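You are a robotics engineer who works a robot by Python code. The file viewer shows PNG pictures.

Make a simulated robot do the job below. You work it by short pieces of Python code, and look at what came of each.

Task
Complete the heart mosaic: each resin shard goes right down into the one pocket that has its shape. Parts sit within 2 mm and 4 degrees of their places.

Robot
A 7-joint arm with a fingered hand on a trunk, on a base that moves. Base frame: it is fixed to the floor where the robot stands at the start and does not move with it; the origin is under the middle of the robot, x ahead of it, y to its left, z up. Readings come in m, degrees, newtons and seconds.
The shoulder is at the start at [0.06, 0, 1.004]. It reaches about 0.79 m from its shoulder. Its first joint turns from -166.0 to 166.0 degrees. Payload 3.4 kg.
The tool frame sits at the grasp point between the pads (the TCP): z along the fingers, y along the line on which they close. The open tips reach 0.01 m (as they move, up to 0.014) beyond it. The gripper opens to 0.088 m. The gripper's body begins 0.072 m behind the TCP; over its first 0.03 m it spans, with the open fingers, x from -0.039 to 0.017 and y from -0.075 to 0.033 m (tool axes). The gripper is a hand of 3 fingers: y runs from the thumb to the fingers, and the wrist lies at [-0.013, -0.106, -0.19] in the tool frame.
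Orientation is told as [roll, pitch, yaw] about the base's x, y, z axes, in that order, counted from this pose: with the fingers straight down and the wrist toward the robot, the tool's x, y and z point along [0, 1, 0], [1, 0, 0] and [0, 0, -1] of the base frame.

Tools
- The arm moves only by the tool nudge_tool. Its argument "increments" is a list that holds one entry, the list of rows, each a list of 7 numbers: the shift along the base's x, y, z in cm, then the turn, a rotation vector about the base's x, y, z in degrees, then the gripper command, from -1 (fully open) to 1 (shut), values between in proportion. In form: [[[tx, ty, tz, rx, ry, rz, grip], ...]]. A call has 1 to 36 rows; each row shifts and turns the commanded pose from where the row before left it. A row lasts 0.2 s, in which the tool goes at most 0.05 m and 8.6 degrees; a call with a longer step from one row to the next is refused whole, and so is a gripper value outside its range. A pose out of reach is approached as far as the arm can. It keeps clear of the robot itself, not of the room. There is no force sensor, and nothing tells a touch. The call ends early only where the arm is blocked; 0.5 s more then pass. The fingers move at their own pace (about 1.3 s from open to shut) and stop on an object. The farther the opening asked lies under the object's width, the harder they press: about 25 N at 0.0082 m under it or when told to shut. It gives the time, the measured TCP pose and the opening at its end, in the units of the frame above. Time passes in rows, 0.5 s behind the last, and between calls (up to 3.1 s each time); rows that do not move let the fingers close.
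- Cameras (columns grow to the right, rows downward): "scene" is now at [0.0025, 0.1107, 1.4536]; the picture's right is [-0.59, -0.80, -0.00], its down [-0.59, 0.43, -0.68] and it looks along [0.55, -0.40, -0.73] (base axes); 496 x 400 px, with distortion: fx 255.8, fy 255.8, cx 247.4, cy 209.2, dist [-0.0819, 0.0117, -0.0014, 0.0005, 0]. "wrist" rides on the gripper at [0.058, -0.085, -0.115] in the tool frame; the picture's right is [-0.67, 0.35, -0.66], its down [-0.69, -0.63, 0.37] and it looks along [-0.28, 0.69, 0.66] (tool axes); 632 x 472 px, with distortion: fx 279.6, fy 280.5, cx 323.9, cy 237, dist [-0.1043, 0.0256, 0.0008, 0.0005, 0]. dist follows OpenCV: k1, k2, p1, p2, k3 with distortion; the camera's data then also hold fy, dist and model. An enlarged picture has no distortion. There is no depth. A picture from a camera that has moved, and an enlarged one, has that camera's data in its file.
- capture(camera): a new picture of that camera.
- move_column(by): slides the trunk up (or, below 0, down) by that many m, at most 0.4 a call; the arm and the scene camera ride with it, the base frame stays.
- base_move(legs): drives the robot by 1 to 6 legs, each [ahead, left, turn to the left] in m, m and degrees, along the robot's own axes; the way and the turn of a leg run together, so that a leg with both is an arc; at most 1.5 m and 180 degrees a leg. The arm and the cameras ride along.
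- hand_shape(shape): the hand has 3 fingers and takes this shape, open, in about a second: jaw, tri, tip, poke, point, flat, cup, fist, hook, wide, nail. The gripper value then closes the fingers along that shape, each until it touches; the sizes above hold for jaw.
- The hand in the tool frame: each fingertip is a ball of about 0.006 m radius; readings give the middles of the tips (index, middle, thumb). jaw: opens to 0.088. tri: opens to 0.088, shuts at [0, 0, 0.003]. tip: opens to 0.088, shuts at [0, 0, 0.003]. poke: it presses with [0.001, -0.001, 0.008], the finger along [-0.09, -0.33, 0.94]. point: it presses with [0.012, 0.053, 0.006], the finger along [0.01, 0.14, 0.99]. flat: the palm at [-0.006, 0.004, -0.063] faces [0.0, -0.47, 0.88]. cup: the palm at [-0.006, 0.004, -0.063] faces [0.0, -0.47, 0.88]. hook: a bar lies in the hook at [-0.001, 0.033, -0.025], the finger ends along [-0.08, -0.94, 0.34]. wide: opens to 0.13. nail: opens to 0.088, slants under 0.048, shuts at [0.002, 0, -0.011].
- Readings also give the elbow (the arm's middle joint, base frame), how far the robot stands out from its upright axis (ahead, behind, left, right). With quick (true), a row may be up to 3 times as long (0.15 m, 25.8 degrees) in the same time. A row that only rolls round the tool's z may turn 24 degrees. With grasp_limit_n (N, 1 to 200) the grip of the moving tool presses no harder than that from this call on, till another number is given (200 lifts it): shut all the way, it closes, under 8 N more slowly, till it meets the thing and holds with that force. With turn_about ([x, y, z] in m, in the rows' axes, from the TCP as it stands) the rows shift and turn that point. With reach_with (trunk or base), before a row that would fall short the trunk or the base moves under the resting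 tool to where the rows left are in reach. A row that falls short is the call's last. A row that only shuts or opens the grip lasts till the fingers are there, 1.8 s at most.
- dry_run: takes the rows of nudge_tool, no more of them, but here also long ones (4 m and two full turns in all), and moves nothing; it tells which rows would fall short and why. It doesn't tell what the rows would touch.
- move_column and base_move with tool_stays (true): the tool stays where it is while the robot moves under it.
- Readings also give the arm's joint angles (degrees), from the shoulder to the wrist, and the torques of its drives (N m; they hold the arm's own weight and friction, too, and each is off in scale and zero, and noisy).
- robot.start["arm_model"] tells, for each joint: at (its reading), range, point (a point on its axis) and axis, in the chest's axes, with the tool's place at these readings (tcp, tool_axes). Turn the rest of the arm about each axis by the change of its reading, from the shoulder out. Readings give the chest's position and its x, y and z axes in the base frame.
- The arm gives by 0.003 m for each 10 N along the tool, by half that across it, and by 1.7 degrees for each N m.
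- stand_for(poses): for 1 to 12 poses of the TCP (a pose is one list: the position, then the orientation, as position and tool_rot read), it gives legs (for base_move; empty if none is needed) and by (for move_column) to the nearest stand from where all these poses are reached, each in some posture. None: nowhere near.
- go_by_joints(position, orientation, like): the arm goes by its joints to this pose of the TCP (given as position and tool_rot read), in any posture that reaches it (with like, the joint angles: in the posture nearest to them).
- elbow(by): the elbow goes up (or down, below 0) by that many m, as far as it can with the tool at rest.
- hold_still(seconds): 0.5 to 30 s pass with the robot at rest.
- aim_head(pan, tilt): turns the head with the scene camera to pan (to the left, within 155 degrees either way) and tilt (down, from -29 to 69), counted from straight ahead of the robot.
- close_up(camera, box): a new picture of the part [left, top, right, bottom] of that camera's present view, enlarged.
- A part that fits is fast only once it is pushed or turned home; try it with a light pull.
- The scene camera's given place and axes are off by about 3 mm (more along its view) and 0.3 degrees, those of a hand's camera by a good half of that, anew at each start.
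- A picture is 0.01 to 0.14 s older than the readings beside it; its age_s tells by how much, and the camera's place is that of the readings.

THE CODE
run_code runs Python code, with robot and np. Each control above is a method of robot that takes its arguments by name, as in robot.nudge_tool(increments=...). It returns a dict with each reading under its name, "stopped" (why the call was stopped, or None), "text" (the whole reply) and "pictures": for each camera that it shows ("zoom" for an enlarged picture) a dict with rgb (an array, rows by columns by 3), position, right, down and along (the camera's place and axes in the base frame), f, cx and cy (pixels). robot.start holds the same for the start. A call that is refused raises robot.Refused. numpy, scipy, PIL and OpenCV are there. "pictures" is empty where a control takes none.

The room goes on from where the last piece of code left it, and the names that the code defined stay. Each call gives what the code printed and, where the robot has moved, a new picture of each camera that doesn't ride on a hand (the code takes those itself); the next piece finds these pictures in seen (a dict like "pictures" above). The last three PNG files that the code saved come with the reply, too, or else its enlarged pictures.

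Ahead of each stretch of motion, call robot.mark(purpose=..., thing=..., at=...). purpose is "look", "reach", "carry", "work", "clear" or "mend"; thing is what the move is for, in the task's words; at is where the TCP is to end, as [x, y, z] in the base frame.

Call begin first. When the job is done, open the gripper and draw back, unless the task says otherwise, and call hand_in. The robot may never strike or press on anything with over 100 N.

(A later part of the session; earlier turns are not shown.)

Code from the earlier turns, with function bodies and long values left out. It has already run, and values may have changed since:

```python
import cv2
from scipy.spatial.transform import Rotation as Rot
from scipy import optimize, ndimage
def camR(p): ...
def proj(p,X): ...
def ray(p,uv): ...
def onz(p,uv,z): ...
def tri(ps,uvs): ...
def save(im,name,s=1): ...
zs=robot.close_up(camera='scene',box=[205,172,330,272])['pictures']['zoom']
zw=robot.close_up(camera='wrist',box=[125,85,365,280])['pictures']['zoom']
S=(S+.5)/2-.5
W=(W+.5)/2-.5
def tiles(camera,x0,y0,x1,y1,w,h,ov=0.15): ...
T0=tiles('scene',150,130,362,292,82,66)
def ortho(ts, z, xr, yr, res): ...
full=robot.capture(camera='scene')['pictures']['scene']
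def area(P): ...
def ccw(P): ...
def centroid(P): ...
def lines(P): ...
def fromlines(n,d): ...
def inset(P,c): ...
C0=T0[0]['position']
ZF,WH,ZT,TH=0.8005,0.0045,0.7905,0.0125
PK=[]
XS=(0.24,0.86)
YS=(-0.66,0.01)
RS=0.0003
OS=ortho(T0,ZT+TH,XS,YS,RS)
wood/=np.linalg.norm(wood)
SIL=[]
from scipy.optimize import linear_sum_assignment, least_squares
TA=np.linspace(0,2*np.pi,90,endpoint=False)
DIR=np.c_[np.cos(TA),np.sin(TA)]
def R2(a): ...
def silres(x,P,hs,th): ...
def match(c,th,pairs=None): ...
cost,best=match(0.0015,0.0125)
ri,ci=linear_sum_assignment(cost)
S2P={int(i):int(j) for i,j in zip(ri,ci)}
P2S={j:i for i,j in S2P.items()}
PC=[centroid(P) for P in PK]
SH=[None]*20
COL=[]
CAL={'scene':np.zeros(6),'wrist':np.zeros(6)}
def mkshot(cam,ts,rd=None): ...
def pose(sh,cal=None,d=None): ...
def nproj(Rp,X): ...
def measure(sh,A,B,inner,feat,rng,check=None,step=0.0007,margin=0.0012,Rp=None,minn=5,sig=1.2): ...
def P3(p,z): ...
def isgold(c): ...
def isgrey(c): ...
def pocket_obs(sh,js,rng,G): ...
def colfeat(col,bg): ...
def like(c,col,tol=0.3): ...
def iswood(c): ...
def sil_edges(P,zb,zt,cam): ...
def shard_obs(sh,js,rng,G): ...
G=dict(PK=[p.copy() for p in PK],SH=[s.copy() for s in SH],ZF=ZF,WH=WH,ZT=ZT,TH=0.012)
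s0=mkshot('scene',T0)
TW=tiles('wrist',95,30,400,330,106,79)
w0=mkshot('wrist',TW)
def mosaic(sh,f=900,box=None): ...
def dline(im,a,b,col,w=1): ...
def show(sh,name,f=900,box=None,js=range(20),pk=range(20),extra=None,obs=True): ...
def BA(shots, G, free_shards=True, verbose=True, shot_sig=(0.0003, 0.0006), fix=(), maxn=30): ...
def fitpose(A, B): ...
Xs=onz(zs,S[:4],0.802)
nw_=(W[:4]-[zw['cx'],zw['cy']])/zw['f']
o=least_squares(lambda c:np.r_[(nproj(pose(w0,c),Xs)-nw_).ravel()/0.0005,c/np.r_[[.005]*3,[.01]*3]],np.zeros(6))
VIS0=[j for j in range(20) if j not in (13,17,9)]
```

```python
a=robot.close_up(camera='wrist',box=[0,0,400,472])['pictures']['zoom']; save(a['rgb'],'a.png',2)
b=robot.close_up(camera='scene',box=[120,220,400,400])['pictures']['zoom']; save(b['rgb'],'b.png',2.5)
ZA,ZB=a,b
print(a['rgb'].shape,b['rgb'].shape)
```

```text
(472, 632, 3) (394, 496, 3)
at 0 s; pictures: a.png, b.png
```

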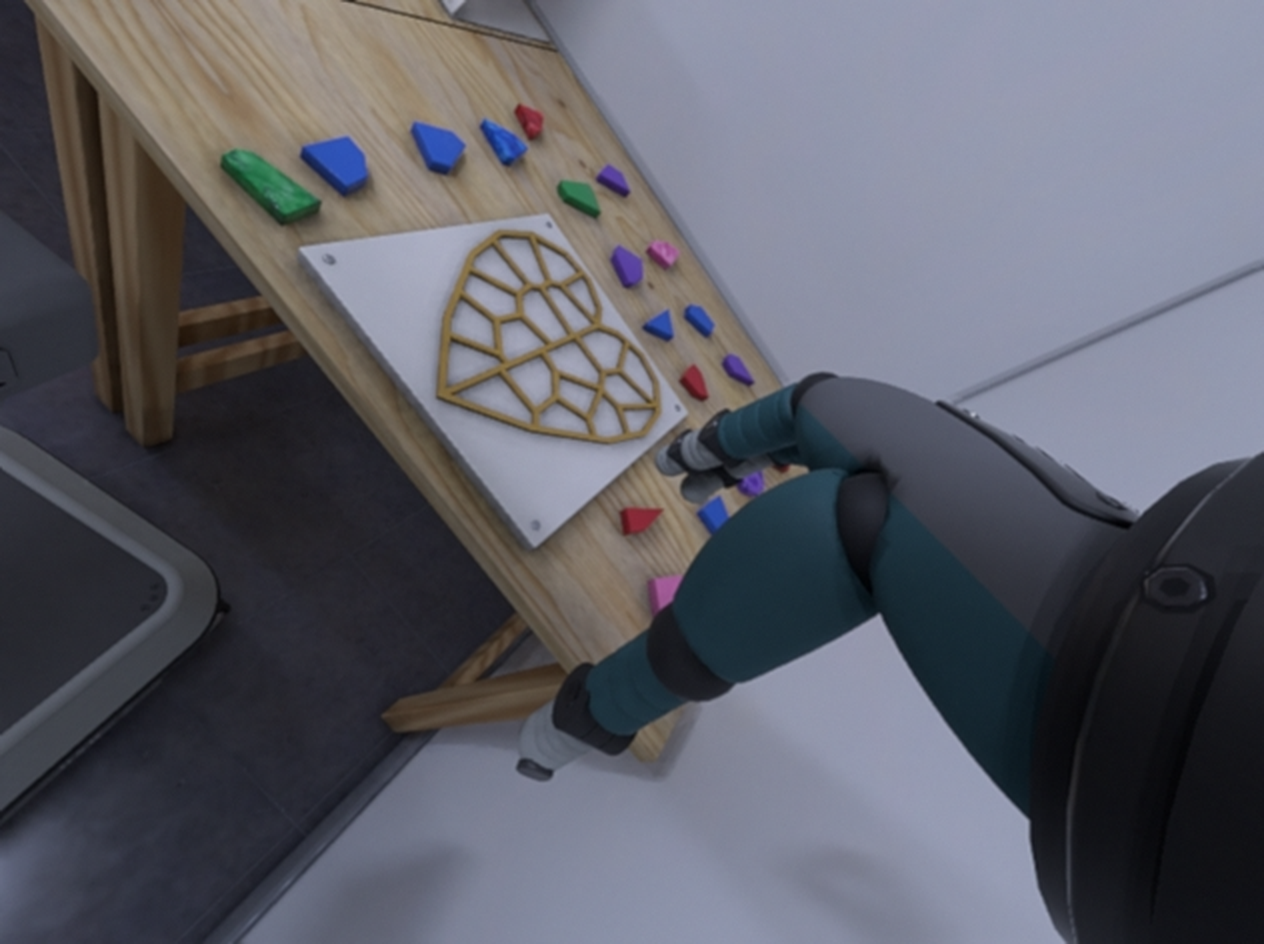

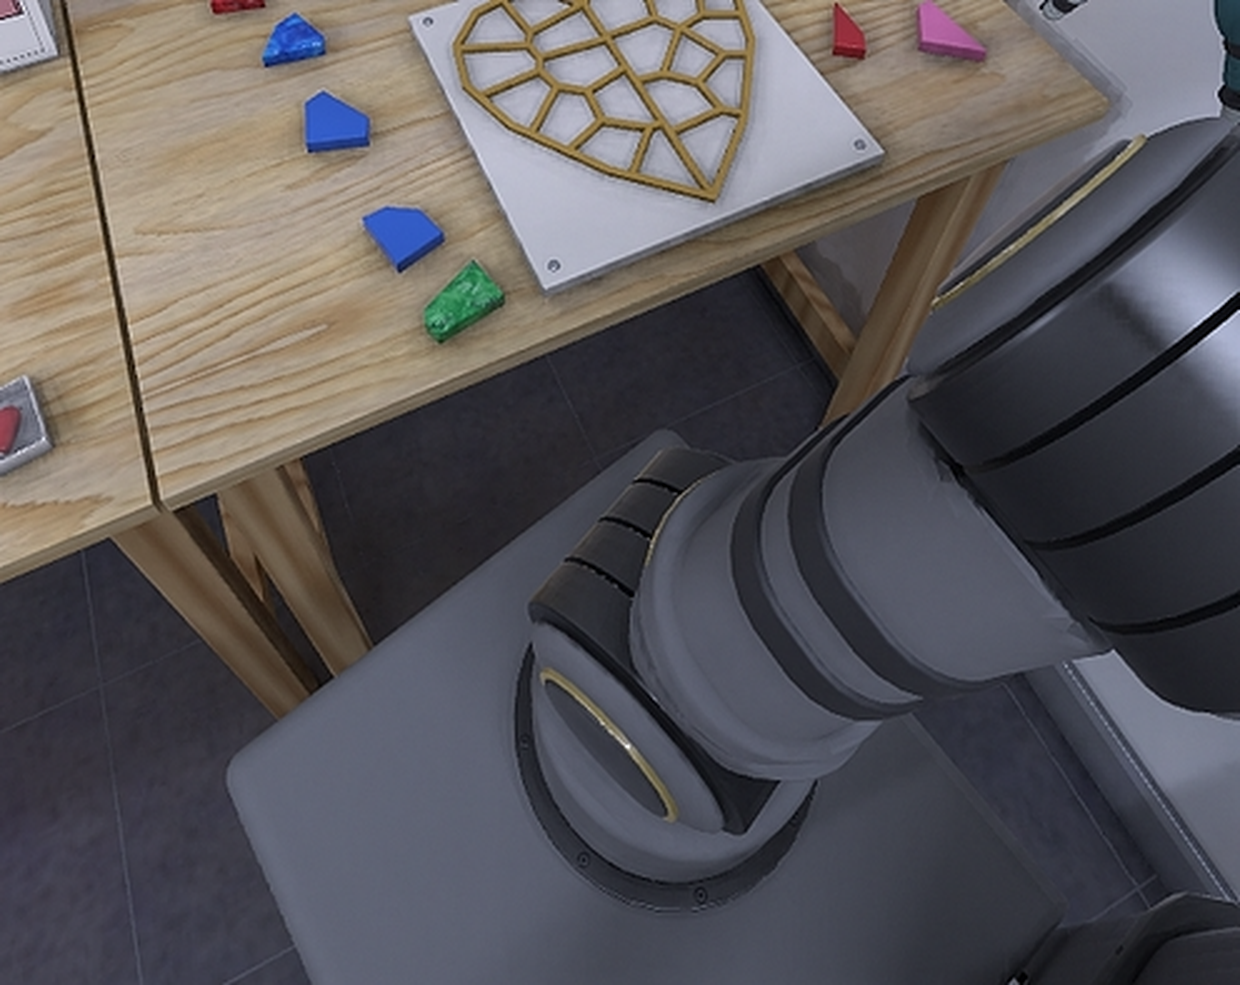

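```python
print('trunk corner',tri([ZB,ZA],[np.array([665,432])/2.5,np.array([87,283])/2]))
for z in (0.75,0.8,0.85): print(z,onz(ZB,np.array([[665,432],[228,770],[1062,915]])/2.5,z).round(3).tolist())
print('left foot',onz(ZA,np.array([[128,432],[150,446],[172,438]])/2,0).round(3).tolist())
print('right foot',onz(ZA,np.array([[383,716],[395,732],[400,700]])/2,0).round(3).tolist())
print('wall foot',onz(ZA,np.array([[200,944],[430,735]])/2,0).round(3).tolist(), onz(ZB,np.array([[760,280],[1000,690],[1140,880]])/2.5,0).round(3).tolist())
for z in (0.2,0.25,0.3,0.35): print('base',z,onz(ZA,np.array([[0,425],[200,560],[215,600],[0,810]])/2,z).round(3).tolist())
print('table edge',onz(ZB,np.array([[160,503],[1108,103]])/2.5,0.792).round(3).tolist())
print('leg top L',tri([ZB,ZA],[np.array([285,470])/2.5,np.array([185,205])/2]))
AM=robot.start['arm_model']
JP=np.array(AM['point']);JA=np.array(AM['axis']);JA/=np.linalg.norm(JA,axis=1)[:,None];Q0=np.radians(AM['at']);JR=np.radians(AM['range'])
TCP0=np.array(AM['tcp']);RT0=np.array(AM['tool_axes']).T
def rod(a,t):
    K=np.array([[0,-a[2],a[1]],[a[2],0,-a[0]],[-a[1],a[0],0]]); return np.eye(3)+np.sin(t)*K+(1-np.cos(t))*K@K
def fk(q):
    R=np.eye(3);t=np.zeros(3);ps=[];ax=[]
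    for i in range(7):
        p=R@JP[i]+t;a=R@JA[i];ps.append(p);ax.append(a);Ri=rod(a,q[i]-Q0[i]);R=Ri@R;t=Ri@(t-p)+p
    return R@TCP0+t,R@RT0,np.array(ps),np.array(ax)
p,R,ps,ax=fk(np.zeros(7)); print(p.round(3),R.round(2),ps.round(3),ax.round(2),sep='\n')
```

```text
trunk corner (array([ 0.17326218, -0.09268722,  0.83534285]), [np.float64(0.001918787420455269), np.float64(0.001918787420455341)])
0.75 [[0.199, -0.121, 0.75], [0.197, 0.199, 0.75], [-0.117, -0.122, 0.75]]
0.8 [[0.185, -0.105, 0.8], [0.183, 0.193, 0.8], [-0.109, -0.105, 0.8]]
0.85 [[0.171, -0.088, 0.85], [0.17, 0.186, 0.85], [-0.1, -0.089, 0.85]]
left foot [[0.369, 0.134, 0.0], [0.372, 0.096, 0.0], [0.404, 0.09, 0.0]]
right foot [[0.229, -0.535, 0.0], [0.218, -0.573, 0.0], [0.267, -0.543, 0.0]]
wall foot [[-0.125, -0.521, 0.0], [0.246, -0.635, 0.0]] [[0.506, -0.645, 0.0], [-0.073, -0.488, 0.0], [-0.277, -0.463, 0.0]]
base 0.2 [[0.227, 0.142, 0.2], [0.229, -0.137, 0.2], [0.199, -0.192, 0.2], [-0.071, -0.216, 0.2]]
base 0.25 [[0.217, 0.12, 0.25], [0.219, -0.145, 0.25], [0.19, -0.197, 0.25], [-0.066, -0.22, 0.25]]
base 0.3 [[0.206, 0.098, 0.3], [0.208, -0.152, 0.3], [0.181, -0.202, 0.3], [-0.061, -0.223, 0.3]]
base 0.35 [[0.196, 0.075, 0.35], [0.198, -0.16, 0.35], [0.172, -0.207, 0.35], [-0.056, -0.227, 0.35]]
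table edge [[0.337, 0.17, 0.792], [0.181, -0.577, 0.792]]
leg top L (array([0.40767902, 0.09539885, 0.58725011]), [np.float64(0.0021551635921151615), np.float64(0.0021551635921150123)])
[0.091 0.013 0.787]
[[-0.  -0.8  0.6]
 [ 1.  -0.   0. ]
 [ 0.   0.6  0.8]]
[[ 0.061  0.    -0.153]
 [ 0.061 -0.     0.   ]
 [ 0.061 -0.     0.078]
 [ 0.095 -0.     0.261]
 [ 0.061 -0.     0.36 ]
 [ 0.062 -0.     0.571]
 [ 0.062 -0.     0.641]]
[[-0.  0. -1.]
 [-0.  1.  0.]
 [ 0. -0.  1.]
 [-0.  1.  0.]
 [ 0. -0.  1.]
 [-0.  1.  0.]
 [ 0. -0.  1.]]
at 0 s; pictures: none, as the robot has not moved
```

```python
O_,r_=BA([s0,w0],G,free_shards=False)
v=ray(ZA,np.array([[92,365]])/2)[0]; o=ZA['position']; t=(np.array([0.175,-0.095])-o[:2])@v[:2]/(v[:2]@v[:2]); print('trunk box bottom',(o+t*v).round(3))
TA0=np.radians(-11.8); U=np.array([np.cos(TA0),np.sin(TA0)]); V=np.array([-U[1],U[0]])
def uv(p): return np.stack([np.asarray(p)[...,:2]@U,np.asarray(p)[...,:2]@V],-1)
def wrap(a): return (a+np.pi)%(2*np.pi)-np.pi
def refresh():
    global PC,SP,MOD
    PC=[centroid(P) for P in G['PK']]
    MOD=[inset(G['PK'][j],G['CL'])-PC[j] for j in range(20)]
refresh()
SP=[fitpose(G['PK'][j]-PC[j],G['SH'][j]) for j in range(20)]
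NAME={0:'blue marbled',1:'red marbled',2:'pink marbled',3:'large purple',4:'green',5:'green marbled',6:'pointed purple',7:'pointed red',8:'purple marbled',9:'red',10:'large blue',11:'blue',12:'small red',13:'small purple',14:'purple',15:'blue',16:'blue',17:'small pink',18:'blue triangular',19:'large pink'}
for j in range(20): print(j,NAME[j],'shard uv',uv(SP[j]).round(3),'pocket uv',uv(PC[j]).round(3),'turn',np.degrees(wrap(-SP[j][2])).round(0),len(MOD[j]),len(G['PK'][j]))
# walls
cs=pose(s0); 
def onz2(Rp,n,z):
    v=np.c_[np.atleast_2d(n),np.ones(len(np.atleast_2d(n)))]@Rp[0]; return Rp[1]+v*((z-Rp[1][2])/v[:,2])[:,None]
pts=np.array([[690,325],[908,533],[300,430],[362,762]])/2.4
print('table corners uv',uv(onz(full,pts,0.792)).round(3))
# room corner line from two cameras
c1=ray(full,np.array([[735,5],[697,310]])/2.4); c2=ray(ZA,np.array([[1260,265],[960,395]])/2)
for a in c1:
  for b in c2:
    t=np.linalg.solve(np.c_[a[:2],-b[:2]],ZA['position'][:2]-full['position'][:2]); print('corner uv',uv(full['position']+t[0]*a).round(3))
```

```text
it 7 scene [-1.04  0.78 -6.72 -0.11 -0.09 -0.1 ] +- [1.63 1.63 3.23 0.07 0.1  0.1 ]
wrist [ 1.08  0.11  4.7  -0.15 -0.13 -0.09] +- [1.41 1.41 2.08 0.09 0.07 0.09]
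ZF WH ZT TH CL [8.0615e+02 3.7000e+00 7.9260e+02 1.2540e+01 7.7000e-01] +- [2.35 0.11 2.37 0.1  0.05]
0 scene 238 med 0.25 out 1 [-0.01  0.01 -0.02 -0.   -0.   -0.  ]
1 wrist 205 med 0.27 out 0 [ 0.03  0.    0.05 -0.01 -0.01 -0.  ]
trunk box bottom [ 0.169 -0.091  0.749]
0 blue marbled shard uv [0.639 0.062] pocket uv [ 0.571 -0.099] turn -13.0 5 5
1 red marbled shard uv [0.717 0.096] pocket uv [ 0.577 -0.142] turn 26.0 5 5
2 pink marbled shard uv [ 0.816 -0.121] pocket uv [ 0.577 -0.251] turn -89.0 5 5
3 large purple shard uv [ 0.709 -0.124] pocket uv [ 0.552 -0.206] turn 137.0 6 6
4 green shard uv [ 0.711 -0.014] pocket uv [ 0.53  -0.084] turn 104.0 6 6
5 green marbled shard uv [0.342 0.02 ] pocket uv [ 0.541 -0.152] turn -15.0 5 5
6 pointed purple shard uv [ 0.801 -0.325] pocket uv [ 0.534 -0.258] turn 20.0 5 5
7 pointed red shard uv [ 0.444 -0.375] pocket uv [ 0.527 -0.292] turn 12.0 4 4
8 purple marbled shard uv [ 0.659 -0.45 ] pocket uv [ 0.5   -0.148] turn -115.0 6 6
9 red shard uv [ 0.748 -0.465] pocket uv [ 0.487 -0.088] turn 4.0 5 5
10 large blue shard uv [0.535 0.057] pocket uv [ 0.497 -0.206] turn -74.0 5 5
11 blue shard uv [ 0.792 -0.232] pocket uv [ 0.455 -0.114] turn -163.0 5 5
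12 small red shard uv [ 0.68 -0.3 ] pocket uv [ 0.485 -0.273] turn 147.0 6 6
13 small purple shard uv [ 0.835 -0.433] pocket uv [ 0.47  -0.235] turn 119.0 4 4
14 purple shard uv [0.815 0.006] pocket uv [ 0.452 -0.161] turn 33.0 5 5
15 blue shard uv [0.413 0.04 ] pocket uv [ 0.435 -0.202] turn -13.0 5 5
16 blue shard uv [ 0.548 -0.441] pocket uv [ 0.415 -0.134] turn 47.0 5 5
17 small pink shard uv [ 0.595 -0.361] pocket uv [ 0.435 -0.249] turn -3.0 5 5
18 blue triangular shard uv [ 0.693 -0.212] pocket uv [ 0.384 -0.163] turn 177.0 4 4
19 large pink shard uv [ 0.412 -0.452] pocket uv [ 0.386 -0.203] turn -51.0 4 4
table corners uv [[ 0.907 -0.532]
 [ 0.297 -0.532]
 [ 0.9    0.234]
 [ 0.297  0.239]]
corner uv [ 0.922 -0.555]
corner uv [ 0.911 -0.548]
corner uv [ 0.923 -0.556]
corner uv [ 0.912 -0.548]
at 0 s; pictures: none, as the robot has not moved
```

```python
def pdist(P,X):
    # distance and outward direction from convex polygon P to points X (outside)
    A=P[None]; E=(np.roll(P,-1,0)-P)[None]; D=X[:,None]-A
    t=((D*E).sum(-1)/(E*E).sum(-1)).clip(0,1); Vv=D-t[...,None]*E; d=np.linalg.norm(Vv,axis=-1); i=d.argmin(1); r=np.arange(len(X))
    n,dd=lines(P); inside=((X@n.T-dd)<0).all(1)
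    L=np.linalg.norm(E[0],axis=1)
    return np.where(inside,0,d[r,i]),Vv[r,i]/np.maximum(d[r,i],1e-9)[:,None],i,np.minimum(t[r,i],1-t[r,i])*L[i]
def touch(P,o,dr,rad=0.006):
    # ball moving along -dr from far away on the lines o + t dr
    lo=np.full(len(o),0.);hi=np.full(len(o),0.07)
    for _ in range(16):
        m=(lo+hi)/2; d=pdist(P,o+dr*m[:,None])[0]; k=d>rad; hi=np.where(k,m,hi); lo=np.where(k,lo,m)
    X=o+dr*hi[:,None]; d,n,i,e=pdist(P,X); return X,n,i,e,hi
AL=np.radians(np.arange(0,360,3)); SS=np.arange(-0.012,0.0121,0.002)
def cands(j,xs):
    P=MOD[j]; al,s=[a.ravel() for a in np.meshgrid(AL,SS,indexing='ij')]
    y=np.c_[np.cos(al),np.sin(al)]; x=np.c_[-y[:,1],y[:,0]]  # tool x is to the left of tool y seen from above
    C=[touch(P,x*(s+xo)[:,None],y*sg) for xo,sg in xs]
    return al,s,x,y,C
def blockers(j,X,y,sg,op=0.004,mar=0.0012):
    B=np.zeros((len(X),20),bool)
    for k in range(20):
        if k==j or np.linalg.norm(PC[k]-PC[j])>0.1: continue
        for t in (0,op): B[:,k]|=pdist(MOD[k]+PC[k],X+PC[j]+y*sg*t)[0]<0.0055+mar
    return B
def ang(n,d): return np.degrees(np.arctan2(d[:,0]*n[:,1]-d[:,1]*n[:,0],(n*d).sum(1)))
for j in range(20):
    al,s,x,y,C=cands(j,[(0,-1),(0,1)])
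    a=np.maximum(np.abs(ang(C[0][1],-y)),np.abs(ang(C[1][1],y))); e=np.minimum(C[0][3],C[1][3])
    B=blockers(j,C[0][0],y,-1)|blockers(j,C[1][0],y,1); res={}
    for i in np.where((e>0.003)&(a<27)&(np.abs(s)<0.0101)&(al<np.pi))[0]:
        k=tuple(np.where(B[i])[0].tolist()); c=a[i]+abs(s[i])*700
        if k not in res or c<res[k][0]: res[k]=(c,int(np.degrees(al[i])),int(s[i]*1e3),int(a[i]),int((C[0][4][i]+C[1][4][i]-0.012)*1e3))
    print(j,{k:v[1:] for k,v in sorted(res.items(),key=lambda t:t[1][0])})
```

```text
0 {(5,): (42, 4, 8, 45), (4,): (162, 0, 16, 40), (1,): (59, 0, 26, 42)}
1 {(0,): (102, 2, 16, 37), (5,): (162, 0, 18, 29)}
2 {(3,): (114, 4, 8, 45), (6,): (171, 0, 14, 35)}
3 {(5, 6): (69, 4, 8, 45), (10,): (0, -4, 9, 57), (2, 5): (93, 0, 15, 43), (6,): (51, -4, 12, 47)}
4 {(8,): (59, 0, 7, 55), (5,): (93, 6, 4, 57), (0, 9): (159, 0, 14, 36), (0,): (123, -8, 26, 44)}
5 {(3, 4): (84, 2, 5, 54), (1, 8): (171, 0, 9, 29), (0, 3): (63, 0, 15, 53)}
6 {(2, 12): (3, 2, 1, 37), (3, 7): (59, 0, 5, 36), (2, 7): (29, -2, 25, 34)}
7 {(6,): (57, 6, 3, 24)}
8 {(9, 10): (87, 0, 9, 54), (5, 14): (174, 0, 9, 37), (4, 10): (66, -8, 11, 57), (5, 11): (147, -4, 17, 39)}
9 {(8,): (93, 0, 1, 46), (4, 11): (12, 0, 19, 35)}
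10 {(3, 15): (165, -4, 4, 49), (6, 8): (96, -4, 18, 52), (8, 13): (57, 0, 21, 42), (3, 13): (12, 0, 23, 43), (6, 8, 14): (102, 0, 24, 54)}
11 {(8,): (123, 0, 8, 50), (9, 16): (21, 0, 10, 34), (14,): (93, 2, 21, 47), (9, 14): (51, -4, 21, 36)}
12 {(7, 17): (144, 4, 0, 38), (13,): (81, 0, 20, 36), (7, 13): (123, 0, 21, 35), (6,): (24, 0, 21, 46)}
13 {(10, 17): (24, 0, 10, 29), (12, 15): (114, 0, 12, 39)}
14 {(11, 15): (75, 0, 2, 33), (8, 18): (177, 6, 5, 52), (10, 11, 15): (84, -10, 11, 33), (8, 16): (156, 0, 26, 46), (10, 11): (96, -10, 23, 35)}
15 {(14, 17): (81, 0, 3, 38), (10, 19): (168, -2, 5, 47), (14, 17, 18): (87, 9, 9, 39), (13, 19): (150, 0, 24, 45), (17, 18): (96, 9, 18, 41), (13, 14): (102, -4, 24, 37)}
16 {(14,): (129, 6, 3, 38), (11, 18): (24, 0, 12, 37)}
17 {(12, 19): (135, 2, 9, 54), (13,): (29, 0, 14, 26), (15,): (63, 4, 20, 28)}
18 {(16, 19): (57, 0, 23, 31), (19,): (102, 0, 24, 32)}
19 {(15,): (12, 0, 20, 35), (18,): (54, 0, 23, 37), (17, 18): (102, -4, 24, 53)}
at 0 s; pictures: none, as the robot has not moved
```

```python
for j in range(20):
    al,s,x,y,C=cands(j,[(0,-1),(0.005,1),(-0.009,1)])
    at,ai,am=ang(C[0][1],-y),ang(C[1][1],y),ang(C[2][1],y)
    a=np.maximum(np.abs(at),np.maximum(np.abs(ai),np.abs(am))); e=np.minimum(np.minimum(C[0][3],C[1][3]),C[2][3])
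    B=blockers(j,C[0][0],y,-1)|blockers(j,C[1][0],y,1)|blockers(j,C[2][0],y,1); res={}
    for i in np.where((e>0.002)&(a<27)&(np.abs(s)<0.0101))[0]:
        k=tuple(np.where(B[i])[0].tolist())+('+' if al[i]<np.pi else '-',); c=a[i]+abs(s[i])*500
        if k not in res or c<res[k][0]: res[k]=(c,int(np.degrees(al[i])),int(s[i]*1e3),int(a[i]))
    print(j,{k:v[1:] for k,v in sorted(res.items(),key=lambda t:t[1][0])[:7]})
r=robot.stand_for(poses=[[0.73,-0.59,0.80,0,0,-20]]); print(r['text'] if isinstance(r,dict) else r)
r=robot.stand_for(poses=[[0.78,-0.285,0.80,0,0,-20]]); print(r['text'] if isinstance(r,dict) else r)
r=robot.dry_run(increments=[[[30,28,-15,0,0,0,0],[0,0,-10,0,0,0,0],[0,0,0,0,0,90,0],[0,0,0,0,0,80,0]]]); print(r)
```

```text
0 {(5, '+'): (42, 2, 8), (4, '+'): (162, 0, 16), (4, '-'): (345, 0, 16), (1, '+'): (59, 0, 26), (1, 5, '-'): (239, -2, 26), (1, '-'): (239, 8, 26)}
1 {(5, '-'): (189, -8, 11), (0, '+'): (99, 0, 17), (5, '+'): (162, 0, 18), (0, '-'): (282, -6, 16)}
2 {(3, '+'): (114, 2, 8), (3, '-'): (294, -8, 8), (6, '-'): (192, -10, 7), (6, '+'): (171, 0, 14)}
3 {(5, 6, '+'): (72, 4, 8), (10, '-'): (180, 4, 9), (5, 6, '-'): (248, -8, 8), (10, '+'): (177, 2, 12), (2, 5, '+'): (93, 0, 15), (6, '+'): (51, -8, 12), (2, 5, '-'): (273, 4, 15)}
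4 {(8, '+'): (63, 0, 7), (5, '+'): (78, 0, 10), (0, 9, '+'): (159, 0, 14), (0, 9, '-'): (339, 0, 14), (5, 8, '-'): (252, 0, 16), (0, '-'): (303, 8, 26)}
5 {(3, 4, '-'): (261, -2, 4), (1, 8, '+'): (171, 0, 9), (1, 8, '-'): (351, 0, 9), (0, 3, '-'): (246, 2, 16), (0, 3, 4, '+'): (69, 4, 19)}
6 {(2, 12, '+'): (3, 0, 1), (2, 12, '-'): (183, -6, 1), (3, 7, '-'): (239, 0, 5), (3, 7, '+'): (59, 6, 5), (2, 12, 13, '-'): (342, 6, 22), (2, 7, '+'): (29, -6, 25), (2, 7, '-'): (210, 8, 25)}
7 {(6, '+'): (57, 4, 3), (6, '-'): (239, -10, 5)}
8 {(9, 10, '-'): (267, 0, 9), (5, 14, '-'): (354, 0, 9), (9, 10, '+'): (84, 0, 9), (5, 14, '+'): (174, 4, 9), (4, 10, '-'): (246, 6, 11), (5, 11, '-'): (327, 4, 17), (4, 9, 10, '+'): (75, -4, 18)}
9 {(8, '+'): (93, 0, 1), (4, 11, '+'): (12, 0, 19), (4, 11, '-'): (192, 0, 19)}
10 {(3, 15, '-'): (345, 4, 4), (3, 15, '+'): (165, -8, 4), (6, 8, 14, '+'): (96, -2, 18), (6, 8, '+'): (96, -4, 18), (8, 13, '-'): (237, 0, 21), (8, 13, '+'): (57, 2, 21), (3, 13, '-'): (192, 0, 23)}
11 {(8, '+'): (123, 0, 8), (9, 16, '-'): (201, 0, 10), (9, 16, '+'): (21, 0, 10), (8, '-'): (303, 8, 8), (14, '-'): (273, -2, 21), (9, 14, '+'): (54, -2, 22), (14, '+'): (93, 9, 21)}
12 {(7, 17, '-'): (324, -4, 0), (13, '+'): (81, 0, 20), (13, '-'): (261, -2, 20), (7, 13, '+'): (123, -2, 21), (7, 13, '-'): (303, 4, 21), (6, 7, 17, '-'): (345, 6, 21), (7, 13, 17, '+'): (126, 6, 24)}
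13 {(10, 17, '-'): (204, 0, 10), (10, 17, '+'): (24, 0, 10), (12, 15, '-'): (294, 0, 12), (12, 15, '+'): (114, 4, 12)}
14 {(11, 15, '-'): (255, 0, 2), (11, 15, '+'): (75, 0, 2), (10, 11, 15, '-'): (255, 9, 2), (8, 18, '-'): (357, -6, 5), (8, 18, '+'): (0, -4, 7), (10, 11, 15, '+'): (84, -10, 11), (8, 16, '+'): (156, 0, 26)}
15 {(14, 17, '+'): (81, 0, 3), (14, 17, '-'): (261, -2, 3), (10, 19, '+'): (168, -2, 5), (14, 17, 18, '+'): (81, 8, 3), (10, 19, '-'): (351, 8, 8), (14, 17, 18, '-'): (267, -10, 9), (17, 18, '-'): (276, -10, 18)}
16 {(14, '-'): (309, -6, 3), (14, '+'): (123, -4, 10), (11, 18, '-'): (204, 0, 12), (11, 18, '+'): (24, 0, 12)}
17 {(13, '-'): (210, 0, 14), (13, '+'): (29, 0, 14), (15, '-'): (243, -2, 20), (15, '+'): (66, 9, 23)}
18 {(16, 19, '-'): (237, 0, 23), (16, 19, '+'): (57, 0, 23), (19, '-'): (282, 0, 24), (14, '+'): (150, -2, 24), (19, '+'): (102, 6, 24)}
19 {(15, '-'): (192, 0, 20), (15, '+'): (12, 0, 20), (18, '-'): (234, 0, 23), (17, 18, '+'): (102, -2, 24), (18, '+'): (54, 6, 23)}
legs: [[0.3, -0.225, 0.0]]
by: 0.1
legs: [[0.225, -0.225, 0.0]]
by: 0.1
{'stopped': None, 'text': 'every row is in reach\nfingertips at the last pose, as now bent (base frame): [[0.364, -0.062, 0.805], [0.365, -0.048, 0.804], [0.462, -0.074, 0.806]]', 'every row is in reach': '', 'fingertips at the last pose, as now bent (base frame)': [[0.364, -0.062, 0.805], [0.365, -0.048, 0.804], [0.462, -0.074, 0.806]], 'pictures': {}}
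at 0 s; pictures: scene
```

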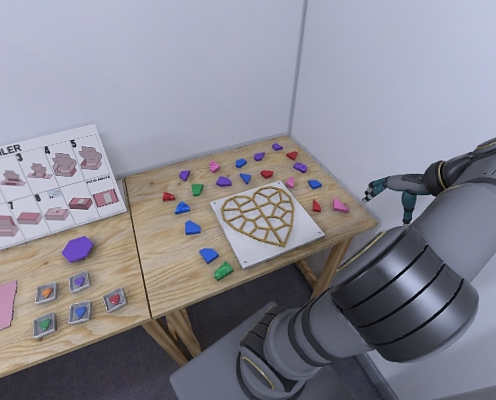

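```python
R0=np.array([[0,1,0],[1,0,0],[0,0,-1.]]).T
def Rtool(yaw,roll=0,pitch=0): return Rot.from_euler('ZYX',np.stack(np.broadcast_arrays(yaw,pitch,roll),-1)).as_matrix()@R0
WR=np.array([-0.013,-0.106,-0.19]); CAMT=np.array([0.058,-0.085,-0.115])
CAND={}
for j in range(20):
    al,s,x,y,C=cands(j,[(0,-1),(0.005,1),(-0.009,1)])
    at,ai,am=ang(C[0][1],-y),ang(C[1][1],y),ang(C[2][1],y)
    a=np.maximum(np.abs(at),np.maximum(np.abs(ai),np.abs(am))); e=np.minimum(np.minimum(C[0][3],C[1][3]),C[2][3])
    Bt=blockers(j,C[0][0],y,-1); Bf=blockers(j,C[1][0],y,1)|blockers(j,C[2][0],y,1)
    k=np.where((e>0.0015)&(a<27))[0]
    tf=(C[1][4]+C[2][4])/2
    CAND[j]=dict(al=al[k],s=s[k],a=a[k],e=e[k],Bt=Bt[k],Bf=Bf[k],w=(tf+C[0][4]-0.012)[k],c=(x*s[:,None]+y*((tf-C[0][4])/2)[:,None])[k],skew=(C[1][4]-C[2][4])[k])
def kin(p,Rt,sh):
    # cost of a pose for a shoulder at sh; inf where out of reach or near a wall
    w=p+Rt@WR; d=w-sh; D=np.linalg.norm(d,axis=-1)
    c=np.where((D>0.566)|(D<0.25),np.inf,0)+np.clip(D-0.55,0,None)*200+np.clip(0.28-D,0,None)*100
    for off,rad in ((WR,0.075),(CAMT,0.05),(np.array([0,0.04,-0.03]),0.03),(np.array([-0.013,-0.06,-0.13]),0.06)):
        q=uv(p+Rt@off); c=c+np.where((q[...,1]-rad<-0.55)|(q[...,0]+rad>0.915),np.inf,0)
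    rel=np.abs(wrap(np.arctan2(Rt[...,1,1],Rt[...,0,1])-np.arctan2(p[...,1]-sh[1],p[...,0]-sh[0])))
    return c+(np.degrees(rel)/80)**3
TILTS=[(r,p) for r in (0,-8,8,-14,14,-20,20,-28,28) for p in (0,-4)]
def options(j,su,sv):
    K=CAND[j]; sh=np.r_[su*U+sv*V,1.004]; out={}
    pp=np.c_[K['c']@R2(SP[j][2]).T+SP[j][:2],np.full(len(K['al']),0.806)]; pl=np.c_[K['c']+PC[j],np.full(len(K['al']),0.82)]
    base=(K['a']/10)**2*1.5+(K['s']*1e3/6)**2+np.clip(0.005-K['e'],0,None)*1500
    for r,p in TILTS:
        c=base+kin(pp,Rtool(K['al']+SP[j][2],np.radians(r),np.radians(p)),sh)+kin(pl,Rtool(K['al'],np.radians(r),np.radians(p)),sh)+(abs(r)/10)**2*1.2+abs(p)*0.5
        for i in np.where(np.isfinite(c))[0]:
            k=(tuple(np.where(K['Bt'][i])[0].tolist()),tuple(np.where(K['Bf'][i])[0].tolist()))
            if k not in out or c[i]<out[k][0]: out[k]=(round(float(c[i]),1),int(i),r,p)
    return out
for su,sv in ((0.059,0.012),(0.155,-0.08),(0.155,-0.14),(0.155,-0.18),(0.155,-0.22)):
    print(su,sv,[ (j,min([v[0] for v in options(j,su,sv).values()],default=None)) for j in range(20)])
for j in range(20):
    K=CAND[j]; print(j,[(k,v[0],'al%d s%d a%d r%d p%d'%(np.degrees(wrap(K['al'][v[1]])),K['s'][v[1]]*1e3,K['a'][v[1]],v[2],v[3])) for k,v in sorted(options(j,0.155,-0.2).items(),key=lambda t:t[1][0])[:5]])
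```

```text
0.059 0.012 [(0, 2.6), (1, 7.3), (2, None), (3, None), (4, 3.6), (5, 3.1), (6, None), (7, 6.2), (8, None), (9, None), (10, 1.8), (11, None), (12, None), (13, None), (14, None), (15, 1.9), (16, 4.5), (17, 12.2), (18, 21.4), (19, 9.6)]
0.155 -0.08 [(0, 2.2), (1, 5.3), (2, 8.8), (3, 5.1), (4, 2.7), (5, 6.3), (6, 7.9), (7, 5.4), (8, 7.2), (9, None), (10, 2.7), (11, 9.1), (12, 10.2), (13, None), (14, 8.2), (15, 3.8), (16, 7.3), (17, 5.2), (18, 11.4), (19, 10.5)]
0.155 -0.14 [(0, 2.0), (1, 5.4), (2, 8.1), (3, 4.7), (4, 2.5), (5, 4.8), (6, 3.3), (7, 4.6), (8, 6.2), (9, None), (10, 5.9), (11, 7.0), (12, 9.6), (13, None), (14, 9.4), (15, 3.1), (16, 9.5), (17, 4.8), (18, 12.0), (19, 11.3)]
0.155 -0.18 [(0, 1.9), (1, 6.3), (2, 8.2), (3, 4.5), (4, 2.4), (5, 5.5), (6, 1.6), (7, 4.2), (8, 6.4), (9, None), (10, 9.6), (11, 6.4), (12, 9.2), (13, None), (14, 13.3), (15, 2.6), (16, 7.1), (17, 5.3), (18, 11.8), (19, 12.3)]
0.155 -0.22 [(0, 1.8), (1, 7.9), (2, 8.7), (3, 4.4), (4, 2.4), (5, 6.1), (6, 0.3), (7, 3.7), (8, 6.7), (9, 10.9), (10, 8.0), (11, 6.6), (12, 8.8), (13, 19.6), (14, 24.9), (15, 2.0), (16, 5.0), (17, 6.5), (18, 12.5), (19, 14.7)]
0 [(((5,), ()), 1.8, 'al42 s4 a8 r0 p0'), (((4,), ()), 7.0, 'al-14 s0 a16 r0 p0'), (((1,), ()), 11.1, 'al59 s0 a26 r0 p0'), (((), (1, 5)), 26.0, 'al-120 s-4 a26 r20 p0'), (((), (1,)), 27.7, 'al-120 s8 a26 r20 p0')]
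1 [(((5,), ()), 6.6, 'al-18 s-2 a18 r8 p0'), (((), (0,)), 11.6, 'al96 s2 a20 r-14 p0')]
2 [(((3,), ()), 8.4, 'al-72 s-6 a14 r-8 p-4'), (((), (6,)), 16.0, 'al-162 s-8 a13 r20 p0'), (((6,), ()), 23.3, 'al-21 s2 a25 r-28 p0')]
3 [(((6,), (5,)), 4.4, 'al72 s8 a8 r0 p0'), (((2,), (5,)), 5.9, 'al93 s0 a15 r0 p0'), (((6,), ()), 8.8, 'al45 s-8 a18 r0 p0'), (((6,), (1,)), 10.6, 'al48 s-6 a15 r0 p0'), (((6,), (1, 5)), 11.4, 'al59 s2 a19 r0 p0')]
4 [(((8,), ()), 2.4, 'al59 s2 a7 r0 p0'), (((5,), ()), 2.7, 'al77 s-2 a10 r0 p0'), (((0,), (9,)), 10.3, 'al158 s0 a14 r0 p0'), (((9,), (0,)), 25.3, 'al-6 s-2 a26 r28 p0')]
5 [(((4,), (3,)), 5.8, 'al-93 s-2 a8 r0 p0'), (((8,), (1,)), 9.2, 'al-9 s2 a9 r-20 p0'), (((3,), (0, 4)), 11.6, 'al68 s6 a19 r14 p0'), (((0,), (3,)), 13.8, 'al-111 s2 a19 r0 p0'), (((1,), (8,)), 18.2, 'al171 s0 a9 r0 p0')]
6 [(((12,), (2,)), 0.6, 'al0 s2 a4 r0 p0'), (((7,), (3,)), 12.1, 'al59 s8 a5 r-20 p0'), (((12, 13), (2,)), 13.0, 'al-14 s8 a19 r0 p0'), (((7,), (2,)), 15.8, 'al29 s-8 a25 r-14 p0')]
7 [(((), (6,)), 3.9, 'al54 s6 a6 r0 p0'), (((6,), ()), 7.2, 'al-108 s-4 a17 r0 p0')]
8 [(((9,), (10,)), 6.5, 'al-95 s2 a9 r-14 p0'), (((4,), (10,)), 8.3, 'al-113 s8 a11 r-8 p0'), (((5,), (14,)), 13.5, 'al173 s6 a9 r0 p0'), (((5,), (11,)), 16.9, 'al147 s-8 a17 r0 p0'), (((10,), (9,)), 17.4, 'al90 s-2 a12 r20 p0')]
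9 [(((11,), (4,)), 17.5, 'al6 s0 a25 r-20 p0')]
10 [(((15,), (3,)), 9.4, 'al-26 s2 a16 r-14 p0'), (((13,), (3,)), 9.8, 'al11 s-2 a23 r8 p0'), (((8,), (13,)), 10.4, 'al-122 s0 a21 r0 p0'), (((13,), (8,)), 10.7, 'al57 s4 a21 r0 p0'), (((6,), (8,)), 16.2, 'al96 s-6 a18 r-8 p0')]
11 [(((8,), ()), 6.4, 'al122 s-2 a8 r8 p0'), (((9,), (16,)), 10.3, 'al-158 s-2 a10 r0 p0'), (((9,), (14,)), 20.3, 'al-126 s12 a22 r-8 p0'), (((14,), ()), 24.9, 'al96 s9 a23 r28 p0')]
12 [(((), (13,)), 9.0, 'al81 s0 a20 r0 p0'), (((), (6,)), 14.1, 'al24 s0 a21 r0 p0'), (((7,), (13,)), 14.1, 'al122 s-4 a21 r0 p0'), (((7,), (13, 17)), 20.5, 'al126 s6 a24 r0 p0'), (((13,), ()), 27.6, 'al-104 s-2 a26 r-28 p0')]
13 [(((17,), (10,)), 23.2, 'al36 s-4 a20 r28 p-4')]
14 [(((15,), (11,)), 20.4, 'al84 s-4 a11 r-28 p-4'), (((10, 15), (11,)), 26.2, 'al86 s-10 a14 r-28 p-4')]
15 [(((17,), (14,)), 2.3, 'al81 s0 a3 r0 p0'), (((17,), (14, 18)), 4.0, 'al84 s6 a6 r0 p0'), (((14,), (17,)), 5.3, 'al-99 s-4 a3 r0 p0'), (((14, 18), (17,)), 8.3, 'al-90 s-8 a12 r-8 p0'), (((18,), (17,)), 13.3, 'al-84 s-10 a18 r-8 p0')]
16 [(((), (14,)), 6.0, 'al-57 s2 a10 r-14 p0'), (((11,), (18,)), 19.1, 'al-155 s0 a12 r8 p0')]
17 [(((), (13,)), 5.6, 'al29 s-4 a14 r8 p0'), (((15,), ()), 10.2, 'al-117 s-6 a20 r0 p0'), (((13,), ()), 10.3, 'al-149 s0 a14 r0 p0'), (((), (15,)), 15.8, 'al63 s12 a20 r0 p0')]
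18 [(((16,), (19,)), 12.1, 'al-122 s0 a23 r0 p0'), (((19,), ()), 13.2, 'al102 s8 a24 r0 p0'), (((19,), (16,)), 15.3, 'al57 s-4 a23 r14 p0'), (((), (19,)), 18.7, 'al-78 s0 a24 r-20 p0'), (((14,), ()), 20.3, 'al147 s-4 a24 r0 p0')]
19 [(((18,), ()), 13.8, 'al-126 s0 a23 r-8 p0'), (((15,), ()), 13.9, 'al-167 s0 a20 r0 p0'), (((17,), (18,)), 22.4, 'al102 s-6 a24 r14 p0')]
at 0 s; pictures: none, as the robot has not moved
```

```python
ST=dict(p=np.array(robot.start['position']),e=np.radians([0.,0,0]),g=-1.0,rd=robot.start)  # commanded pose: e=(yaw,roll,pitch)
LOG=[]
def g_of(w): return float(np.clip(1-2*w/0.088,-1,1))
def Re(e): return Rtool(e[0],e[1],e[2])
def rows_of(P,E,Gs,p0=None,e0=None):
    p=ST['p'] if p0 is None else p0; R=Re(ST['e'] if e0 is None else e0); rows=[]
    for q,e,g in zip(P,E,Gs):
        R1=Re(e); rows.append([*((q-p)*100).tolist(),*np.degrees(Rot.from_matrix(R1@R.T).as_rotvec()).tolist(),float(g)]); p,R=q,R1
    return rows
def path(wps,vmax=0.04,wmax=7.5,nmin=2,blend=0.25):
    """wps: list of (p,e,g); a rounded polyline from the commanded pose, eased at both ends"""
    K=np.array([np.r_[ST['p'],ST['e'],ST['g']]]+[np.r_[p,e,g] for p,e,g in wps])
    seg=np.maximum(np.maximum(np.linalg.norm(np.diff(K[:,:3],axis=0),axis=1)/vmax,np.degrees(np.linalg.norm(np.diff(K[:,3:6],axis=0),axis=1))/wmax),0.3)
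    s=np.r_[0,np.cumsum(seg)]; T=s[-1]; tt=np.linspace(0,T,600)
    D=np.array([np.interp(tt,s,K[:,i]) for i in range(7)]).T
    if len(wps)>1 and blend>0:
        sg=blend*600/T; pad=int(4*sg)+1
        D=ndimage.gaussian_filter1d(np.r_[2*D[0]-D[pad:0:-1],D,2*D[-1]-D[-2:-pad-2:-1]],sg,axis=0)[pad:-pad] if pad<590 else D
    n=max(nmin,int(np.ceil(T+1.5)))
    v=np.minimum(1,np.minimum(np.arange(n)+0.6,n-np.arange(n)-0.6)/1.6); u=np.cumsum(v)/v.sum()*T
    Dn=np.array([np.interp(u,tt,D[:,i]) for i in range(7)]).T; Dn[-1]=K[-1]
    return Dn[:,:3],Dn[:,3:6],Dn[:,6]
def brief(r):
    return 't %.1f pos %s rot %s w %.4f tips %s q %s trunk %s stopped %s'%(r['t'],r['position'],r['tool_rot'],r['grip_width'],r['fingertips'],r['joint angles'],r['trunk travel left (down, up)'],r['stopped'])
def run(P,E,Gs,check=True,quiet=False,**kw):
    rows=rows_of(P,E,Gs); assert len(rows)<=36,len(rows)
    if check:
        d=robot.dry_run(increments=[rows])
        if 'every row is in reach' not in d['text']: print(d['text']); raise RuntimeError('dry run')
    r=robot.nudge_tool(increments=[rows],**kw)
    ST.update(p=np.array(P[-1]),e=np.array(E[-1]),g=float(Gs[-1]),rd=r); LOG.append((ST['p'],ST['e'],ST['g'],{k:v for k,v in r.items() if k!='pictures'}))
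    if not quiet: print(len(rows),'rows;',brief(r),'| err mm',((np.array(r['position'])-ST['p'])*1e3).round(1))
    if r['stopped']: print(r['text']); raise RuntimeError('stopped')
    return r
def go(wps,vmax=0.04,wmax=7.5,nmin=2,**kw): return run(*path(wps,vmax,wmax,nmin),**kw)
def wshot():
    sh=mkshot('wrist',tiles('wrist',0,0,632,472,180,134,0.12),{k:v for k,v in ST['rd'].items() if k!='pictures'}); return sh
tgt=np.array([0.693,-0.159,0.85])
robot.mark(purpose='reach',thing='green shard',at=[0.693,-0.159,0.805])
r=go([(np.array([0.37,-0.265,0.925]),np.radians([-15,0,0]),g_of(0.075))])
w1=wshot(); print(len(w1['ts']),w1['ts'][0]['f']); show(w1,'a.png',520)
print(r['text'])
```

```text
10 rows; t 2.6 pos [0.3711, -0.2632, 0.9263] rot [0.1, 0.0, -14.8] w 0.0742 tips [[0.0055, 0.0419, 0.0043], [-0.0089, 0.0423, 0.0045], [-0.0006, -0.0409, 0.0025]] q [-0.5, 4.4, -52.2, 121.5, 47.8, 33.4, -71.6] trunk [-0.477, 0.113] stopped None | err mm [1.1 1.8 1.3]
16 828.5
t: 2.6
position: [0.3711, -0.2632, 0.9263]
tool_rot: [0.1, 0.0, -14.8]
grip_width: 0.0742
shape: jaw
fingertips: [[0.0055, 0.0419, 0.0043], [-0.0089, 0.0423, 0.0045], [-0.0006, -0.0409, 0.0025]]
joint angles: [-0.5, 4.4, -52.2, 121.5, 47.8, 33.4, -71.6]
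joint torques: [-0.54, -3.47, -0.74, -3.73, 0.39, -0.13, 0.03]
elbow: [0.1023, -0.0276, 1.2623]
joints allow a turn about the tool's z of: [10.0, -170.0]
trunk travel left (down, up): [-0.477, 0.113]
robot x, y, heading: [-0.0003, -0.0013, 0.0]
stands out: [0.43, 0.245, 0.237, 0.299]
chest position: [-0.0011, 0.0002, 1.0038]
chest axes: [[1.0, 0.0, 0.0005], [0.0, 1.0, -0.0002], [-0.0005, 0.0002, 1.0]]
head pan, tilt: [-36.5, 47.0]
at 3 s; pictures: scene, a.png
```

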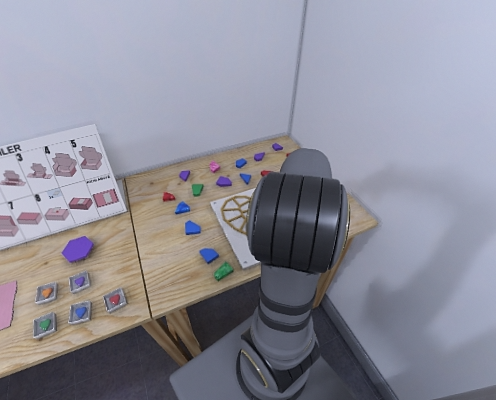

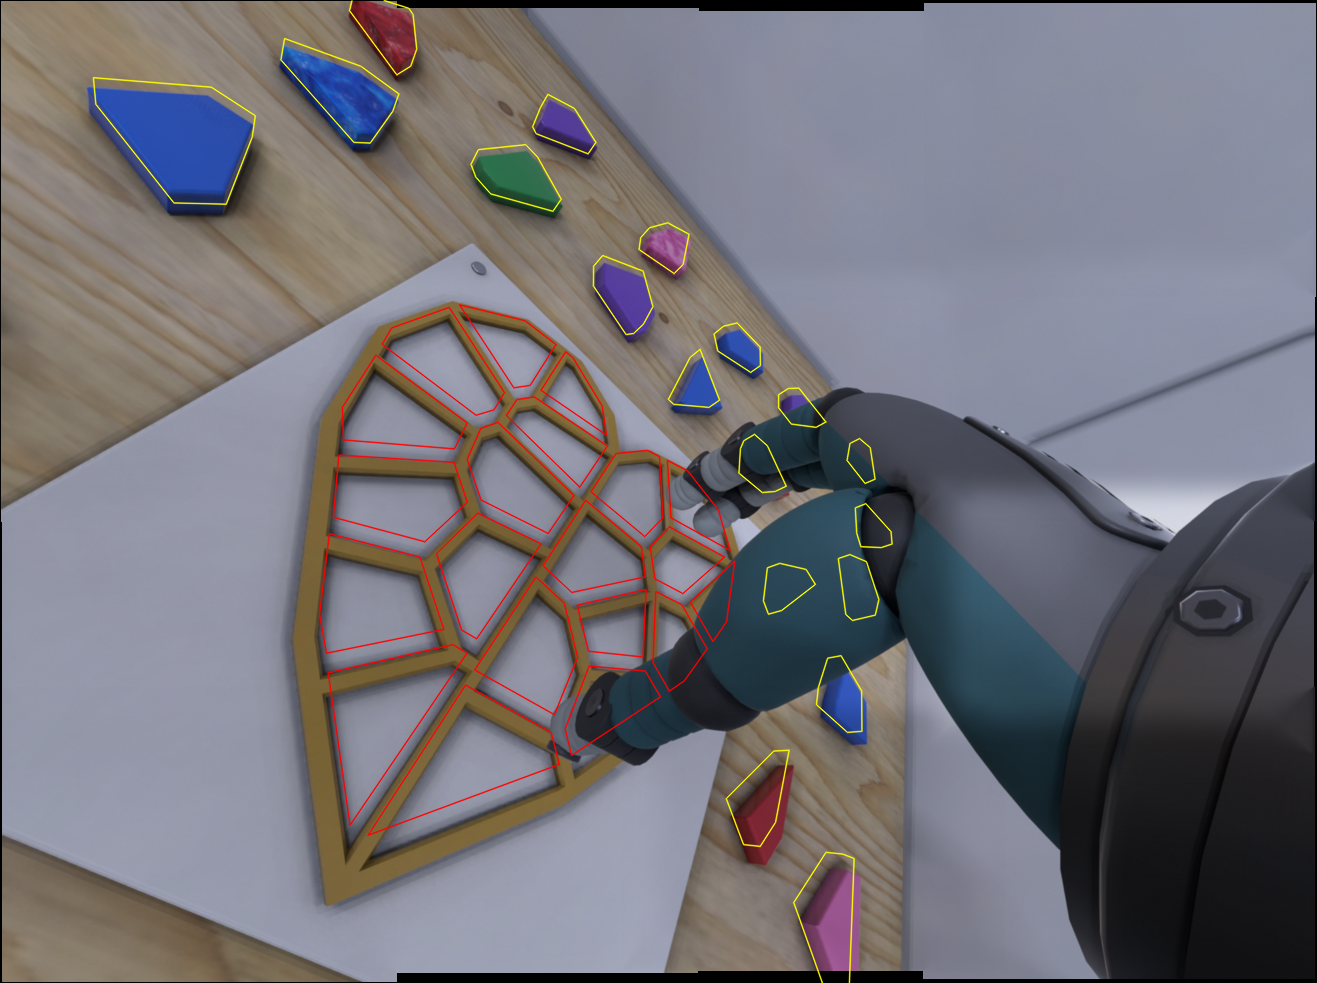

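```python
DONE=[]; GONE=[]
def obs_arrays(obs,G):
    A=[];Uv=[];pts=[];w=[]
    for o in obs:
        P=G['PK' if o[0]=='P' else 'SH'][o[1]]; i=o[2]; a,b=P[i],P[(i+1)%len(P)]
        z=(G['ZF']+G['WH']*(o[3]=='t')) if o[0]=='P' else (G['ZT']+G['TH']*(o[3]=='t'))
        A.append(P3(a,z)); Uv.append([0,0,1.] if o[3]=='v' else P3((b-a)/np.linalg.norm(b-a),0)); pts.append(o[4]); w.append(np.hypot(0.0004*np.sqrt(1+12/o[5]),0.00008/o[6]))
    return np.array(A),np.array(Uv),np.array(pts),np.array(w)
def lineres(Rp,A,Uv,pts,w):
    l=np.cross(A-Rp[1],Uv)@Rp[0].T; l/=np.linalg.norm(l[:,:2],axis=1)[:,None]
    return ((np.einsum('nkj,nj->nk',pts,l[:,:2])+l[:,2:3])/w[:,None]).ravel()
def localize(sh,rngs=(0.004,0.002,0.001),sig=(0.003,0.005),shards=None,pockets=None,quiet=False):
    pk=[j for j in range(20) if j not in DONE] if pockets is None else pockets
    sd=[j for j in range(20) if j not in DONE and j not in GONE] if shards is None else shards
    for rng in rngs:
        sh['obs']=pocket_obs(sh,pk,rng,G)+shard_obs(sh,sd,rng*1.5,G)
        if len(sh['obs'])<3: print('few edges'); return
        ar=obs_arrays(sh['obs'],G)
        for fs in (10,2):
            o=least_squares(lambda d:np.r_[lineres(pose(sh,None,d),*ar),d/np.repeat(sig,3)],sh['d'],loss='cauchy',f_scale=fs,x_scale=1e-3); sh['d']=o.x
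    r=np.abs(lineres(pose(sh),*ar)).reshape(-1,2).max(1)
    Rp=pose(sh); R1,p1=pose(sh,None,np.zeros(6))
    if not quiet: print('loc: edges',len(r),'med',np.median(r).round(2),'out',(r>4).sum(),'dp',((Rp[1]-p1)*1e3).round(2),'drot',np.degrees(Rot.from_matrix(Rp[0].T@R1).as_rotvec()).round(2))
localize(w1,(0.006,0.004,0.002,0.001),sig=(0.01,0.02))
w1b=wshot(); print(w1['p'],w1b['p']); w1b['d']=w1['d'].copy(); localize(w1b,(0.002,0.001),sig=(0.01,0.02))
show(w1,'a.png',520)
for s_ in (w0,w1): s_['sig']=(0.001,0.002)
O_,r_=BA([s0,w0,w1],G,free_shards=False)
for a in (-30,-60,-90,60,120): print(a,robot.dry_run(increments=[[[0,0,0,0,0,a,0]]])['text'][:300])
```

```text
loc: edges 167 med 0.78 out 5 dp [ 7.44  2.64 -1.91] drot [ 0.04 -0.08  0.07]
[ 0.3027 -0.1863  1.0403] [ 0.3027 -0.1863  1.0403]
loc: edges 168 med 0.78 out 5 dp [ 7.45  2.64 -1.92] drot [ 0.04 -0.08  0.07]
it 11 scene [-0.47 -1.17  0.23  0.01 -0.19 -0.14] +- [1.53 1.54 2.9  0.05 0.09 0.1 ]
wrist [ 0.58 -3.06  7.4  -0.12 -0.04 -0.11] +- [1.41 1.25 1.87 0.1  0.08 0.1 ]
ZF WH ZT TH CL [8.0944e+02 3.5500e+00 7.9630e+02 1.2330e+01 7.3000e-01] +- [2.18 0.08 2.2  0.08 0.03]
0 scene 238 med 0.26 out 1 [-0.   -0.01  0.    0.   -0.   -0.  ]
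1 wrist 205 med 0.31 out 0 [ 0.72  1.67 -0.14 -0.01 -0.01 -0.03]
2 wrist 167 med 0.27 out 1 [-0.55 -2.61  0.96 -0.04 -0.01 -0.02]
-30 every row is in reach
fingertips at the last pose, as now bent (base frame): [[0.406, -0.291, 0.922], [0.396, -0.301, 0.922], [0.343, -0.235, 0.923]]
-60 every row is in reach
fingertips at the last pose, as now bent (base frame): [[0.388, -0.305, 0.922], [0.374, -0.308, 0.922], [0.361, -0.225, 0.923]]
-90 every row is in reach
fingertips at the last pose, as now bent (base frame): [[0.366, -0.307, 0.922], [0.352, -0.304, 0.922], [0.382, -0.225, 0.923]]
60 every row is in reach
fingertips at the last pose, as now bent (base frame): [[0.399, -0.231, 0.922], [0.409, -0.24, 0.922], [0.343, -0.293, 0.923]]
120 every row is in reach
fingertips at the last pose, as now bent (base frame): [[0.356, -0.224, 0.922], [0.369, -0.221, 0.922], [0.383, -0.304, 0.923]]
at 3 s; pictures: scene, a.png
```

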